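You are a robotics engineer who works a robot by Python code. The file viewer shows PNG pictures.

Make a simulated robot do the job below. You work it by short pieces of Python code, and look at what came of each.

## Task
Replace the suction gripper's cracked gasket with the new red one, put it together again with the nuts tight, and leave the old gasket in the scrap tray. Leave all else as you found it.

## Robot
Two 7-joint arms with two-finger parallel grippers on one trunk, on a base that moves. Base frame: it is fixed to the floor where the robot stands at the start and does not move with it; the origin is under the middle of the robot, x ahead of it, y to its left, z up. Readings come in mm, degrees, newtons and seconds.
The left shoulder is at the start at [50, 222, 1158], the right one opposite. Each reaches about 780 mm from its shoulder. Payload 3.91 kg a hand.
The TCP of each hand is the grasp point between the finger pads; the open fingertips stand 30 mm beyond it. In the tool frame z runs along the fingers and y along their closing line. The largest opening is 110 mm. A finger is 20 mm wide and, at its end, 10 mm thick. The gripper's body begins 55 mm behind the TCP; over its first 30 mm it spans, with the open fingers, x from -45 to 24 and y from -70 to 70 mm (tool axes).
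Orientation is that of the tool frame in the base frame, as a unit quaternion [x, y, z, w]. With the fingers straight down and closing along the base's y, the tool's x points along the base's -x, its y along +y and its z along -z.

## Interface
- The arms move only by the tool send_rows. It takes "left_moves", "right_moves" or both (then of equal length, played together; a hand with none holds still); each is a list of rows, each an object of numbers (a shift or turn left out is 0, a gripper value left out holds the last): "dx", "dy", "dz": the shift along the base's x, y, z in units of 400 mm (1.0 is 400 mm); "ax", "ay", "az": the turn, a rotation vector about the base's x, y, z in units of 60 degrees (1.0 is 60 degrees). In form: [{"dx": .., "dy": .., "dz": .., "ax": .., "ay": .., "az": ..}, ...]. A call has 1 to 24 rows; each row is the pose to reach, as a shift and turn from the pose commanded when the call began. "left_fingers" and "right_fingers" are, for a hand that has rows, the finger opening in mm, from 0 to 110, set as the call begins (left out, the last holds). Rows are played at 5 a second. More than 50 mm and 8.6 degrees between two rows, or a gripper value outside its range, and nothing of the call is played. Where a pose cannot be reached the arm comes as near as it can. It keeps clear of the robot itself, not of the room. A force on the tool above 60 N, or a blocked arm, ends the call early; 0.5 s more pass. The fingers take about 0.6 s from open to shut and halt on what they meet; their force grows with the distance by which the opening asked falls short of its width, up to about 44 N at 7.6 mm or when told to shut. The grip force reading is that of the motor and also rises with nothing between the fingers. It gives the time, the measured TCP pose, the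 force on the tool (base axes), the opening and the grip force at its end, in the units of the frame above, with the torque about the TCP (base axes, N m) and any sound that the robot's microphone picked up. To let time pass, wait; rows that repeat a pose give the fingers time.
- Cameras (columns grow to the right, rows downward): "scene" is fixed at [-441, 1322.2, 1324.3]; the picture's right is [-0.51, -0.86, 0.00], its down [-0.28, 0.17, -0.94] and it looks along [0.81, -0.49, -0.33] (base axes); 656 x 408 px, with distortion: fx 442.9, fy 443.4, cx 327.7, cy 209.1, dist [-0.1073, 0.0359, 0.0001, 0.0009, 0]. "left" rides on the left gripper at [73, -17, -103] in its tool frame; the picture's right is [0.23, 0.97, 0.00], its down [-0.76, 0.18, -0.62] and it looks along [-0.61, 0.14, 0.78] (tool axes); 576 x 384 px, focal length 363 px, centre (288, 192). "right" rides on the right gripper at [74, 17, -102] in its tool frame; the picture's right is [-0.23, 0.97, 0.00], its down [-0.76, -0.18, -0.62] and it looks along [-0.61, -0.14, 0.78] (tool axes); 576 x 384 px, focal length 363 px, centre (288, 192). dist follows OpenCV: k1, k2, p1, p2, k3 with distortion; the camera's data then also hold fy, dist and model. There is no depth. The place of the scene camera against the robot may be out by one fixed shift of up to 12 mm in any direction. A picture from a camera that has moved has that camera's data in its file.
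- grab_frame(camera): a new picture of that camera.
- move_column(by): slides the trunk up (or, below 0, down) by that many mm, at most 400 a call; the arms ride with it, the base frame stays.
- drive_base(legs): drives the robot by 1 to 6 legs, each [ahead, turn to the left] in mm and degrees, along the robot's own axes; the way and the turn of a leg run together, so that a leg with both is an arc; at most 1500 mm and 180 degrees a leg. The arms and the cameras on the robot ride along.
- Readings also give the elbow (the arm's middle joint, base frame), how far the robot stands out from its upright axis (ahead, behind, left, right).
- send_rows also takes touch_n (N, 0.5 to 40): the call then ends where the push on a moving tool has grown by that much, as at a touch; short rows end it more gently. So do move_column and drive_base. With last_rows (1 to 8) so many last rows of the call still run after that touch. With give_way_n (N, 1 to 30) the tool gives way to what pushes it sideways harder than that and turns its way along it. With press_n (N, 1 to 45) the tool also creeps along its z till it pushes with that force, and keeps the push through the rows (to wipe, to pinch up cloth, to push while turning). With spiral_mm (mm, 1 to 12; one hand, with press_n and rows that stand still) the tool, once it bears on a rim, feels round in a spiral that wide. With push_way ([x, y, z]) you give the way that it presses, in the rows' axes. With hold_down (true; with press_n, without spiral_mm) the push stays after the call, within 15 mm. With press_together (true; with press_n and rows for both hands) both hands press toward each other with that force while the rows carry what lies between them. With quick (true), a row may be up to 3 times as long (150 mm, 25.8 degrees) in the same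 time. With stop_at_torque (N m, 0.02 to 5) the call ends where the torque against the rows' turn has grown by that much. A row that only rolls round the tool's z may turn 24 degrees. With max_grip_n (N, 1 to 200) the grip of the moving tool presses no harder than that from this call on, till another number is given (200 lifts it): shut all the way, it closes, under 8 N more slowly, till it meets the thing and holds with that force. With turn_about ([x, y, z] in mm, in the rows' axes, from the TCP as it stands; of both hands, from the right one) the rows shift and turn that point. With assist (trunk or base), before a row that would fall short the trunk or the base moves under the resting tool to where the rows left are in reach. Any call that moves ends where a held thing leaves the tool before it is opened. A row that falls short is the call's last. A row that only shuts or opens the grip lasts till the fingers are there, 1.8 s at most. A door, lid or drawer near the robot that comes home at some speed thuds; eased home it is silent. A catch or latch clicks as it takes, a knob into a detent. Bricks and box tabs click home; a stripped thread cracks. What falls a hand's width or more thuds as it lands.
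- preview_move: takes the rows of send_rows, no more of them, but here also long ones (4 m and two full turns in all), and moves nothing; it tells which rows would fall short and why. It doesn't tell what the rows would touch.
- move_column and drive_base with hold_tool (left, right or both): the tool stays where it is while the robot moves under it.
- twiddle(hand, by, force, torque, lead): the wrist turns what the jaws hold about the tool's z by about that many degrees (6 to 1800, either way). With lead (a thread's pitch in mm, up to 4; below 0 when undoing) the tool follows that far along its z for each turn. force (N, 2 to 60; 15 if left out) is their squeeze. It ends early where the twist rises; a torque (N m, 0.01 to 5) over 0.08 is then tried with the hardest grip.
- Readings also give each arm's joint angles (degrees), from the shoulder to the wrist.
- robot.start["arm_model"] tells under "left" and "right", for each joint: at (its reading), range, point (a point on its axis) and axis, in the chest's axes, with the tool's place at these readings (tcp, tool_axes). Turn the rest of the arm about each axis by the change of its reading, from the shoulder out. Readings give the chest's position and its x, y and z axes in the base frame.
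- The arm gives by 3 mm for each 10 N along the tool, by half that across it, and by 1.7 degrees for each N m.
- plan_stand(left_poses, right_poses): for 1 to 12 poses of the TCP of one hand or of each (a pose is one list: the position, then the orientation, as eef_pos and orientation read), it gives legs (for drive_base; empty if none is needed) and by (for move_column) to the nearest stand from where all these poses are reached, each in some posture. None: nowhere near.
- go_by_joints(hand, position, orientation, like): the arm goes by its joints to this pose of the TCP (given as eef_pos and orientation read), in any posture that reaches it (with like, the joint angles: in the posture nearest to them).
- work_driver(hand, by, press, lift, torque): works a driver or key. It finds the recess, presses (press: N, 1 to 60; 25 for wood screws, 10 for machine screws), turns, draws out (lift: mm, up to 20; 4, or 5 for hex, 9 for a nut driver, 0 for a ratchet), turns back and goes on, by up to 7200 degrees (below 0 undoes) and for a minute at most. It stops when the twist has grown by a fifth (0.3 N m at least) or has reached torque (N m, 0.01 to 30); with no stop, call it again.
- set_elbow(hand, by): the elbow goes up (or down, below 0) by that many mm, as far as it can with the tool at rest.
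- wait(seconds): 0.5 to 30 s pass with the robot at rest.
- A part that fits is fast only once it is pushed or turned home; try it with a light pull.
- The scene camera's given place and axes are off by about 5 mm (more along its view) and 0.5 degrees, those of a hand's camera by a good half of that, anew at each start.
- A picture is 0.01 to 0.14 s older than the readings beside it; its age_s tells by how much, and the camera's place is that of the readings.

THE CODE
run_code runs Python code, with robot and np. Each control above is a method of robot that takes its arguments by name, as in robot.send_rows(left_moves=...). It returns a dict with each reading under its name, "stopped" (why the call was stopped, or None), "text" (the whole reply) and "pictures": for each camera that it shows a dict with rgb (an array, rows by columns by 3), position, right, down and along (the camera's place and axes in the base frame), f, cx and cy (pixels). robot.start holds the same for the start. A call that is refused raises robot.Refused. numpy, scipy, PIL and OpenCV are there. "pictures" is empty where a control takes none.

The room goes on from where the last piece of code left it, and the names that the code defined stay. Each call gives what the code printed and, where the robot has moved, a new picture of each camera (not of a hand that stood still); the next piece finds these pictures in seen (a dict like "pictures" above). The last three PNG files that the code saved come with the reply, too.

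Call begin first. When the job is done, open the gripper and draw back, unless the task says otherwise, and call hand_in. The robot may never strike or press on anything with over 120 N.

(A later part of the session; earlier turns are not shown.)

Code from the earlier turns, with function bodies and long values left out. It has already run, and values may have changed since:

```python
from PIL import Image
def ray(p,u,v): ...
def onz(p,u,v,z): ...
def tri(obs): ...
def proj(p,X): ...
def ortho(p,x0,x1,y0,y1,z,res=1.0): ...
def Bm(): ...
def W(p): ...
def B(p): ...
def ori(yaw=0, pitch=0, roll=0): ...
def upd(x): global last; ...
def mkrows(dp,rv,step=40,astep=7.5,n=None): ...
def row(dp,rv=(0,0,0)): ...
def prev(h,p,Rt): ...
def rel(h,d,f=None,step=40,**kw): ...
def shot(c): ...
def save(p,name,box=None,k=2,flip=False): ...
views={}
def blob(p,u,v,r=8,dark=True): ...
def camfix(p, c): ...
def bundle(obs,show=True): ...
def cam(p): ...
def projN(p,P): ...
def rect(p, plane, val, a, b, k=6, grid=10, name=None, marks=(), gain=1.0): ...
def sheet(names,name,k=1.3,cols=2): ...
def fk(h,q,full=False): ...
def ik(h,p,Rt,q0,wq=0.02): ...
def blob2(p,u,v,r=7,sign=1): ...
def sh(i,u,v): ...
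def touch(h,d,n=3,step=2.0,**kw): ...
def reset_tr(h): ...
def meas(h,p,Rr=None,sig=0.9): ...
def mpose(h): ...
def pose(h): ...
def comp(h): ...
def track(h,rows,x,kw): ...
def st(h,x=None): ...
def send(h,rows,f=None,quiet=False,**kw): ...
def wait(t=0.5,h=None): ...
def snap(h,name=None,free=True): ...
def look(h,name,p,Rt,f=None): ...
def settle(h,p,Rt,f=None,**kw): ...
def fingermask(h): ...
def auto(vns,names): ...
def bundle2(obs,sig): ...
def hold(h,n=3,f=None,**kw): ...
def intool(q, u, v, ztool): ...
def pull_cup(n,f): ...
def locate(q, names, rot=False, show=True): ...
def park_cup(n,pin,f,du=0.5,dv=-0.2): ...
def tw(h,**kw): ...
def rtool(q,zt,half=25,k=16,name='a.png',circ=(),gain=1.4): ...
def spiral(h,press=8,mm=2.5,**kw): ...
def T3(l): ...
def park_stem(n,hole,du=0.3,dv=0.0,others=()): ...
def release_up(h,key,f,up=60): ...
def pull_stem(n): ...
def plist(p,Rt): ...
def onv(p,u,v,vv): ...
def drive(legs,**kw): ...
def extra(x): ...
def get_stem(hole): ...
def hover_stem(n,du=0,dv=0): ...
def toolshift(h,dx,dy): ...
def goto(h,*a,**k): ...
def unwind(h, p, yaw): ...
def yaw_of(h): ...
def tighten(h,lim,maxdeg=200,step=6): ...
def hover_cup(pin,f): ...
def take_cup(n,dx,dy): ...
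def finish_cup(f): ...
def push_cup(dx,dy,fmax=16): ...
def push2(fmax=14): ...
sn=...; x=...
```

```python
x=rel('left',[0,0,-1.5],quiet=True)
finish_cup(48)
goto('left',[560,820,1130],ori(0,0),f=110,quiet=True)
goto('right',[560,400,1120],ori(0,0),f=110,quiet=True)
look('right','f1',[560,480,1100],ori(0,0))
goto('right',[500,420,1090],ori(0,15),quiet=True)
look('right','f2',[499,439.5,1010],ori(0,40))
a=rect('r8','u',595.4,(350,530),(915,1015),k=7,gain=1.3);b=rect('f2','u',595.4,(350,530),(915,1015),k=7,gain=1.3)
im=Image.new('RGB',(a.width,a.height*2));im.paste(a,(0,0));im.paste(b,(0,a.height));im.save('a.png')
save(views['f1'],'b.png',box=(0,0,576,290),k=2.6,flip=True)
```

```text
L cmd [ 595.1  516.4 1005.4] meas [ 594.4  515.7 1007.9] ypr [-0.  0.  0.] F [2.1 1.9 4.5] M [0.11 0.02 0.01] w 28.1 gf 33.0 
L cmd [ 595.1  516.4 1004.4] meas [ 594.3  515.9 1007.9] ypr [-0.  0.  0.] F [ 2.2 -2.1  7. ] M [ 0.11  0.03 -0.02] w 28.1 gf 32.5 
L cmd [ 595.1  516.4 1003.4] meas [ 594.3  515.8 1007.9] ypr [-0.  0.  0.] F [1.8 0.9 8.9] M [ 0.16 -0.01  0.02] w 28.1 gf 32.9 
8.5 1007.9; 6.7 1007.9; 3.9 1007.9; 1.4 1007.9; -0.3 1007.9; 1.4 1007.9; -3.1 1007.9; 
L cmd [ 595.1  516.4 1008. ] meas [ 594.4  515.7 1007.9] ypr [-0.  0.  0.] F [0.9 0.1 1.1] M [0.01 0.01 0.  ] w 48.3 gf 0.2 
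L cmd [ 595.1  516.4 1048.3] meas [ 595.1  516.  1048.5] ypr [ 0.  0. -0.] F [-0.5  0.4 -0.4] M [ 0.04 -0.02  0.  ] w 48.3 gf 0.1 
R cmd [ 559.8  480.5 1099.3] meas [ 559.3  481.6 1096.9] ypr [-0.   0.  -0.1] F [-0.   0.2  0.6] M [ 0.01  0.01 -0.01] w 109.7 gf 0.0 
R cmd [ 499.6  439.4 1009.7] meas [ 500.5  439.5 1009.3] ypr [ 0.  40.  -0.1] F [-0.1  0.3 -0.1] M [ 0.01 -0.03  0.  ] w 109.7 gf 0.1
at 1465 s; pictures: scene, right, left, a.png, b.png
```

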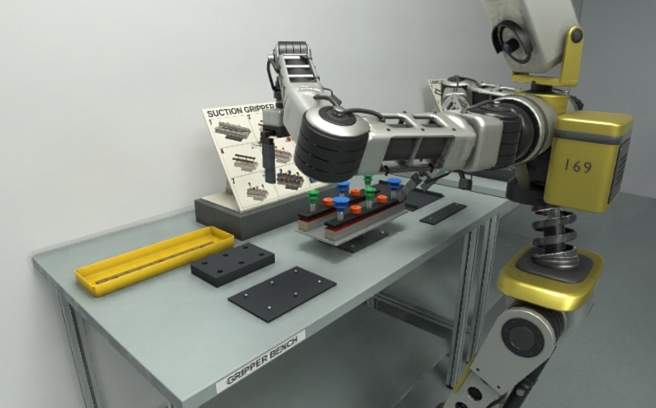

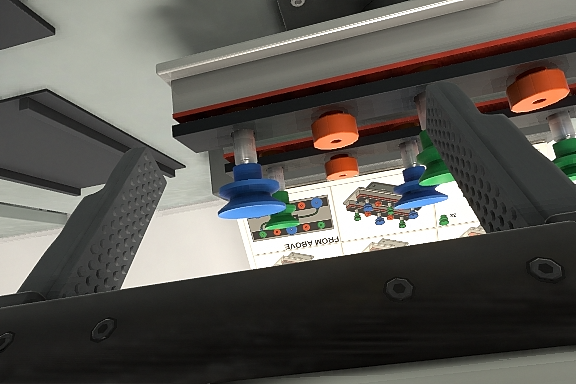

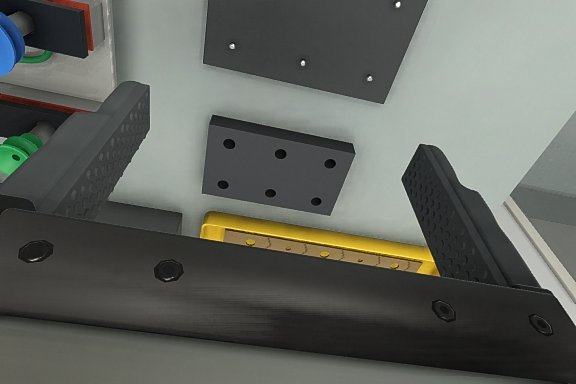

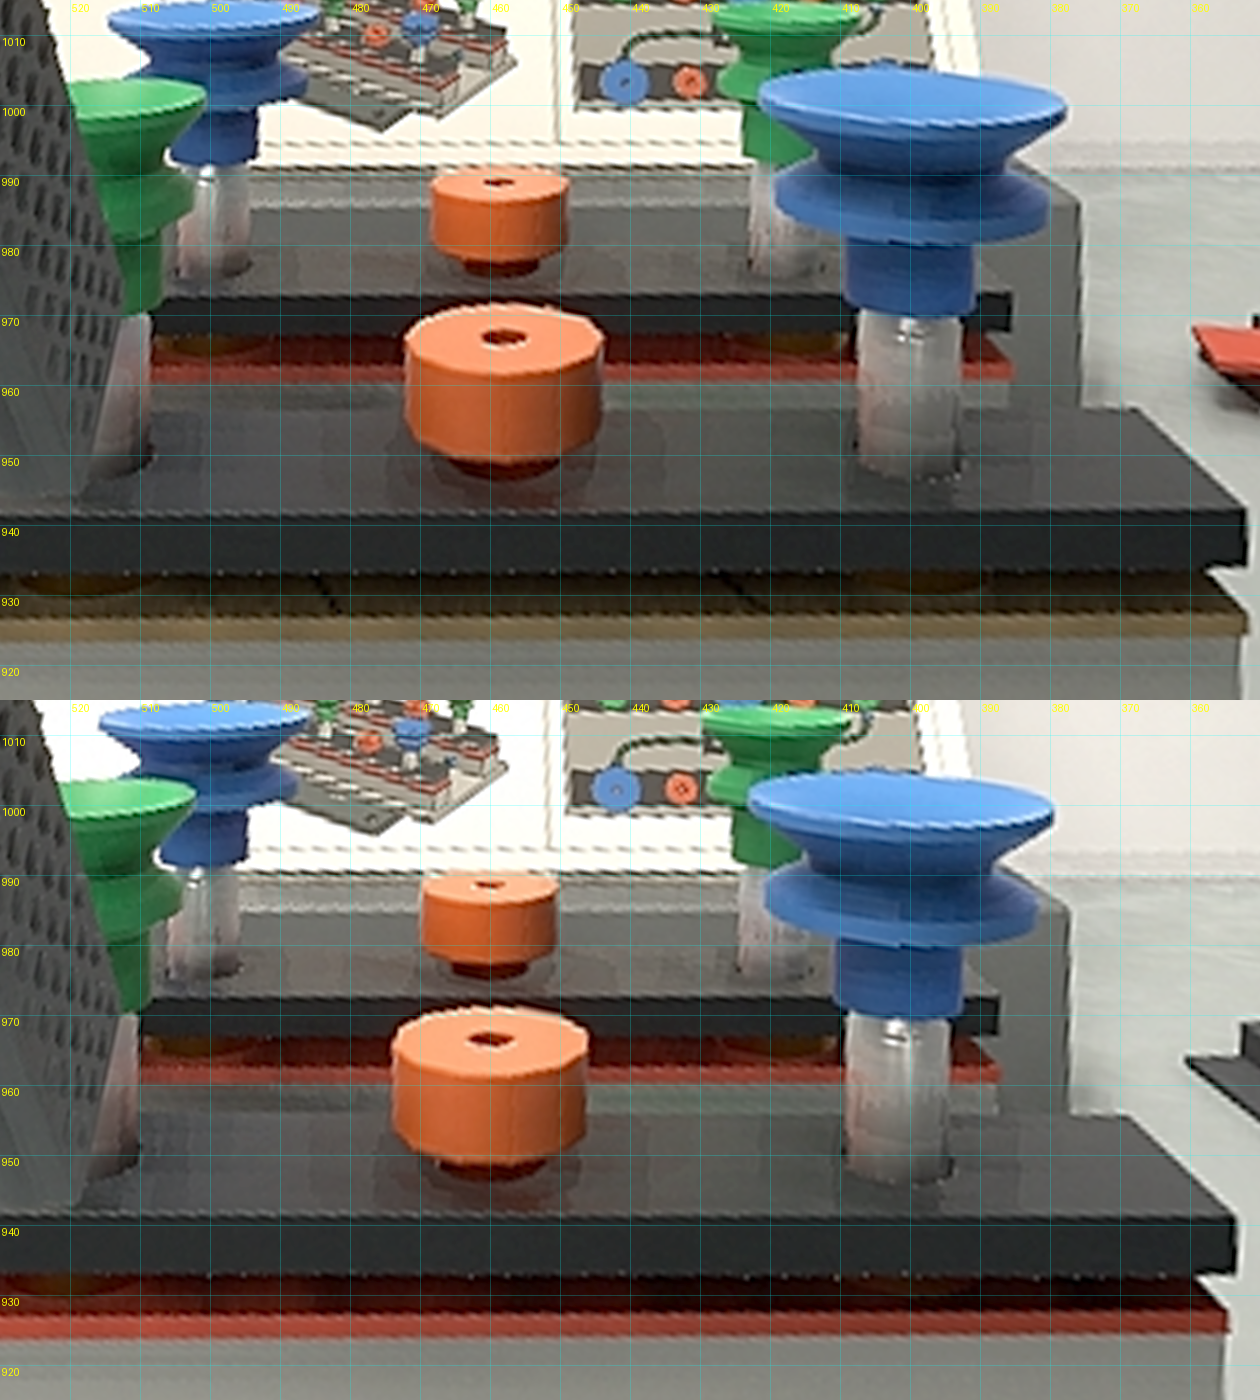

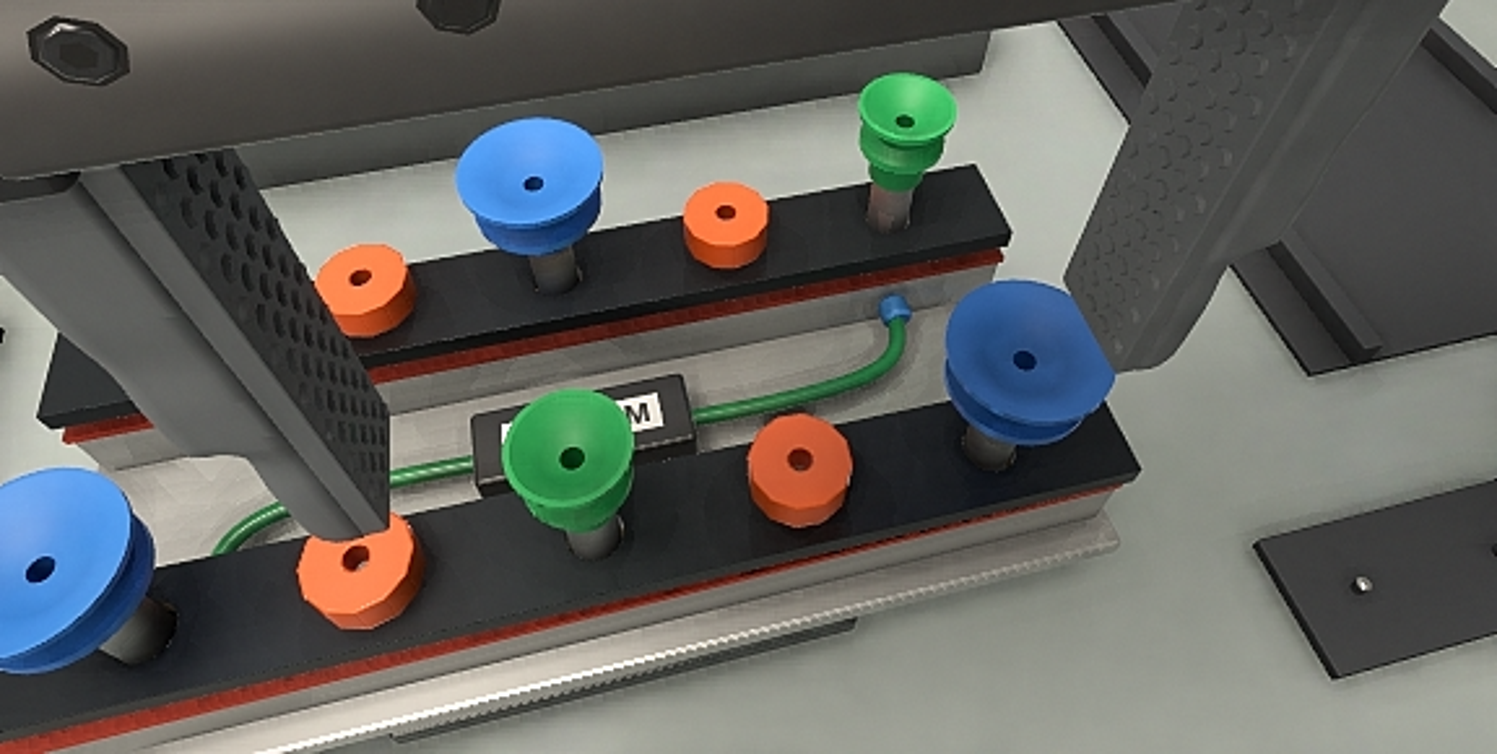

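```python
goto('right',[480,440,1050],ori(0,40),quiet=True)
goto('right',[480,580,1050],ori(0,40),quiet=True)
look('right','f3',[499,585,1010],ori(0,40))
rect('f3','u',595.0,(495,680),(915,1015),k=7,gain=1.3,name='a.png')
goto('right',[480,560,1080],ori(0,30),quiet=True)
goto('right',[500,250,1150],ori(0,5),quiet=True)
goto('left',[520,780,1160],ori(0,0),quiet=True)
x=drive([[-150,0]])
Sx=shot('scene');save(Sx,'b.png',box=(20,90,520,400),k=3)
```

```text
R cmd [ 499.4  585.1 1009.7] meas [ 500.7  586.4 1009.1] ypr [ 0. 40. -0.] F [0.4 0.3 0. ] M [-0.01 -0.03  0.01] w 109.7 gf 0.0 
None [ 35.3 463.    0. ] 0.5
L cmd [ 371.4  778.5 1160. ] meas [ 371.4  778.5 1160. ] ypr [ 0.2 -0.1  0. ] F [ 1.2  0.1 -1.1] M [-0.03  0.02 -0.02] w 109.9 gf 0.1 
R cmd [ 349.9  251.3 1151.8] meas [ 349.9  251.3 1151.8] ypr [ 0.1  5.2 -0.2] F [-1.3  1.2 -0.1] M [ 0.01 -0.04 -0.02] w 109.7 gf 0.1
at 1474 s; pictures: scene, right, left, a.png, b.png
```

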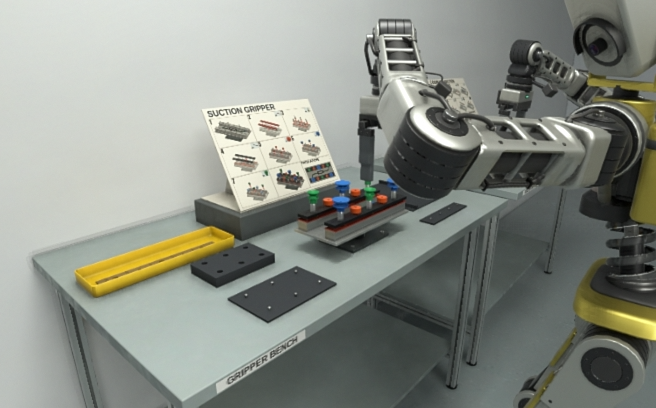

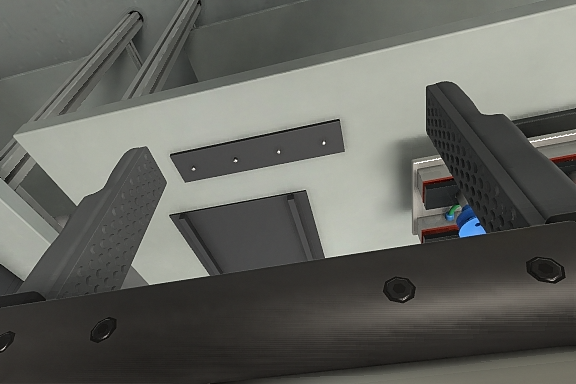

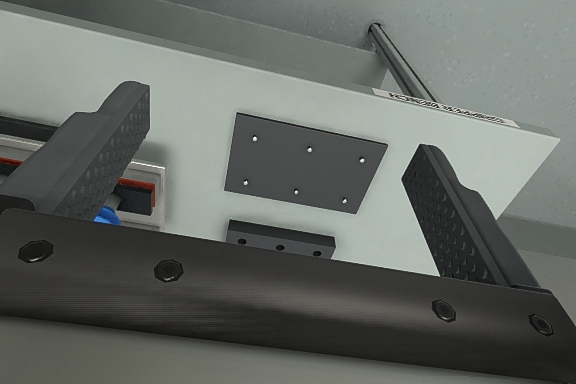

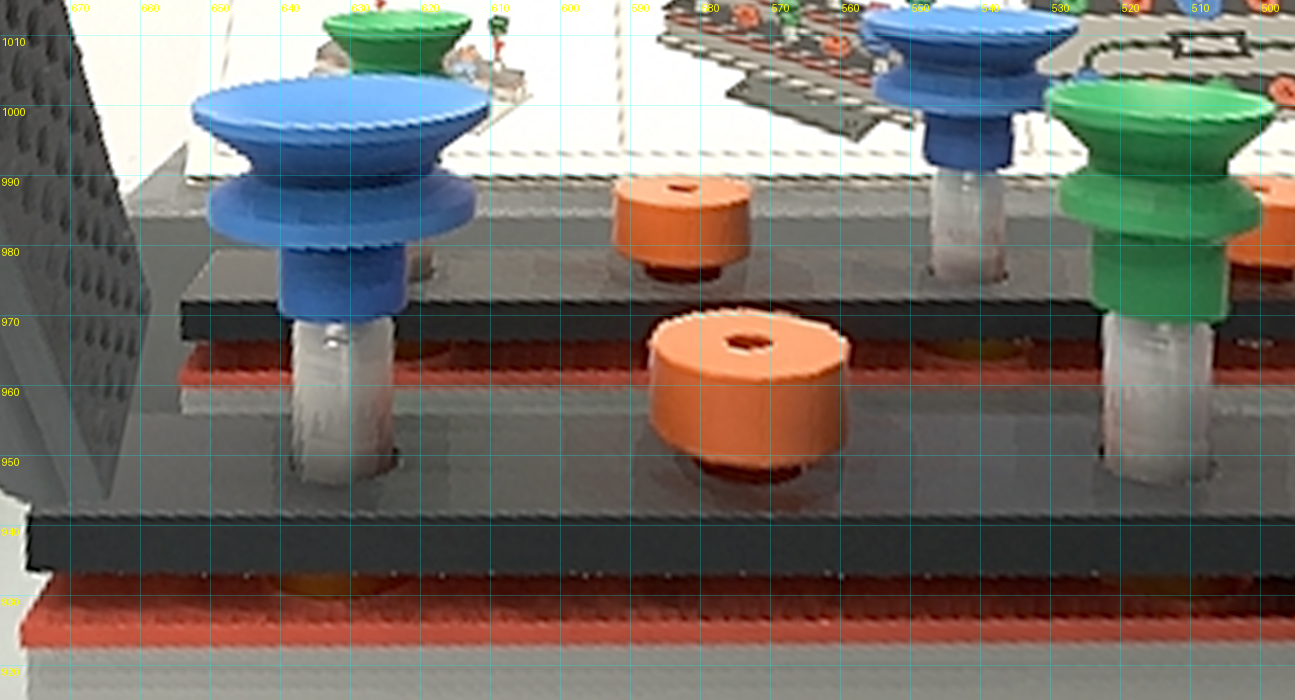

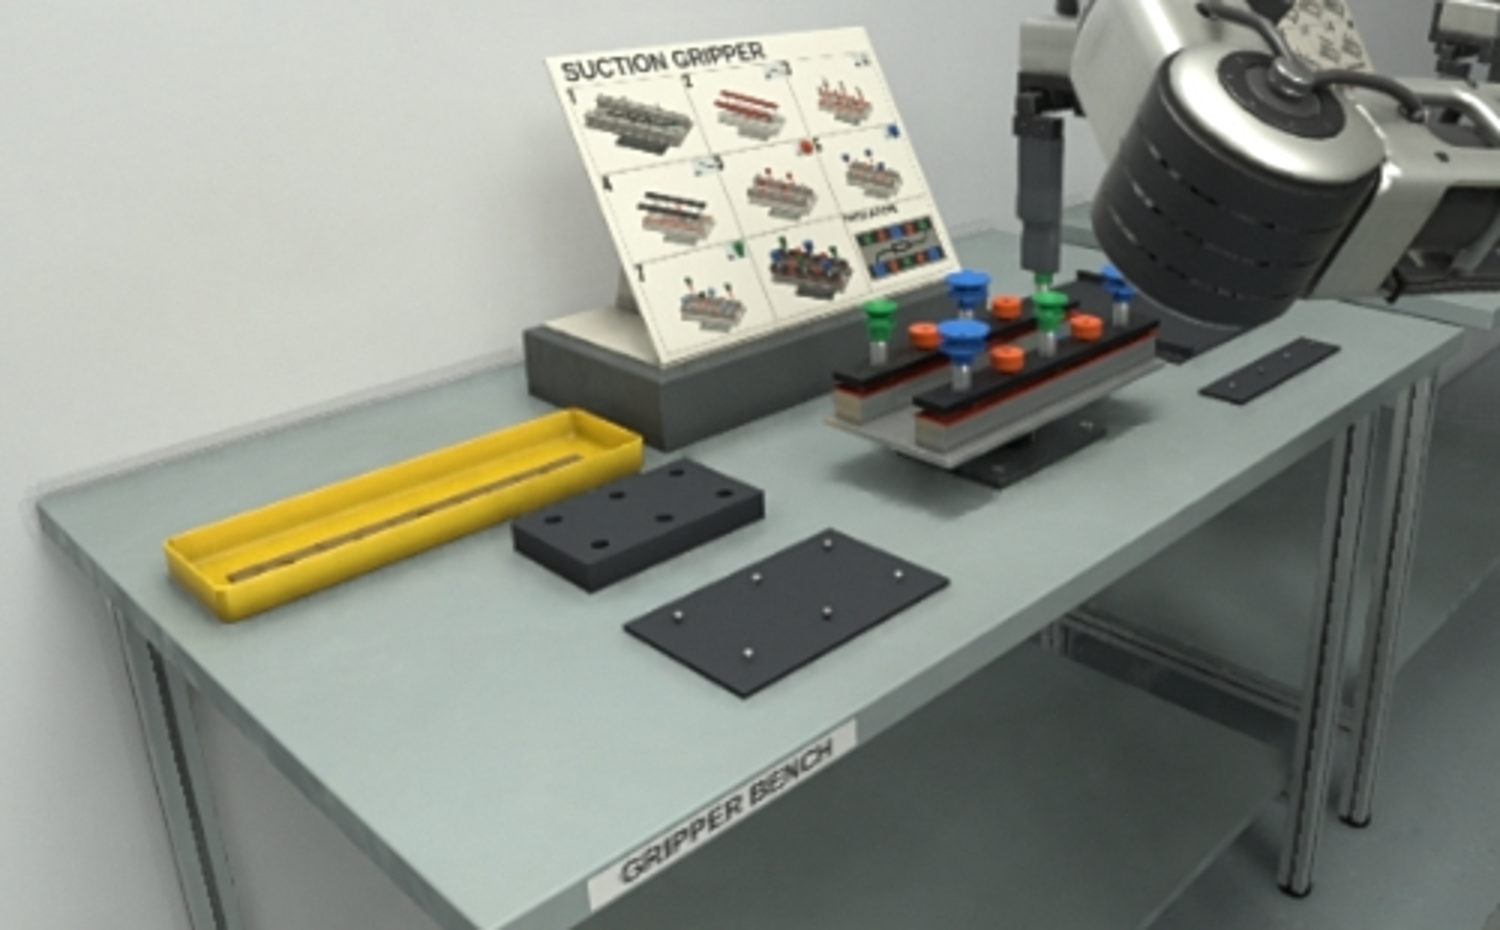

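Request:
hand_in()

```text
Handed in.
```

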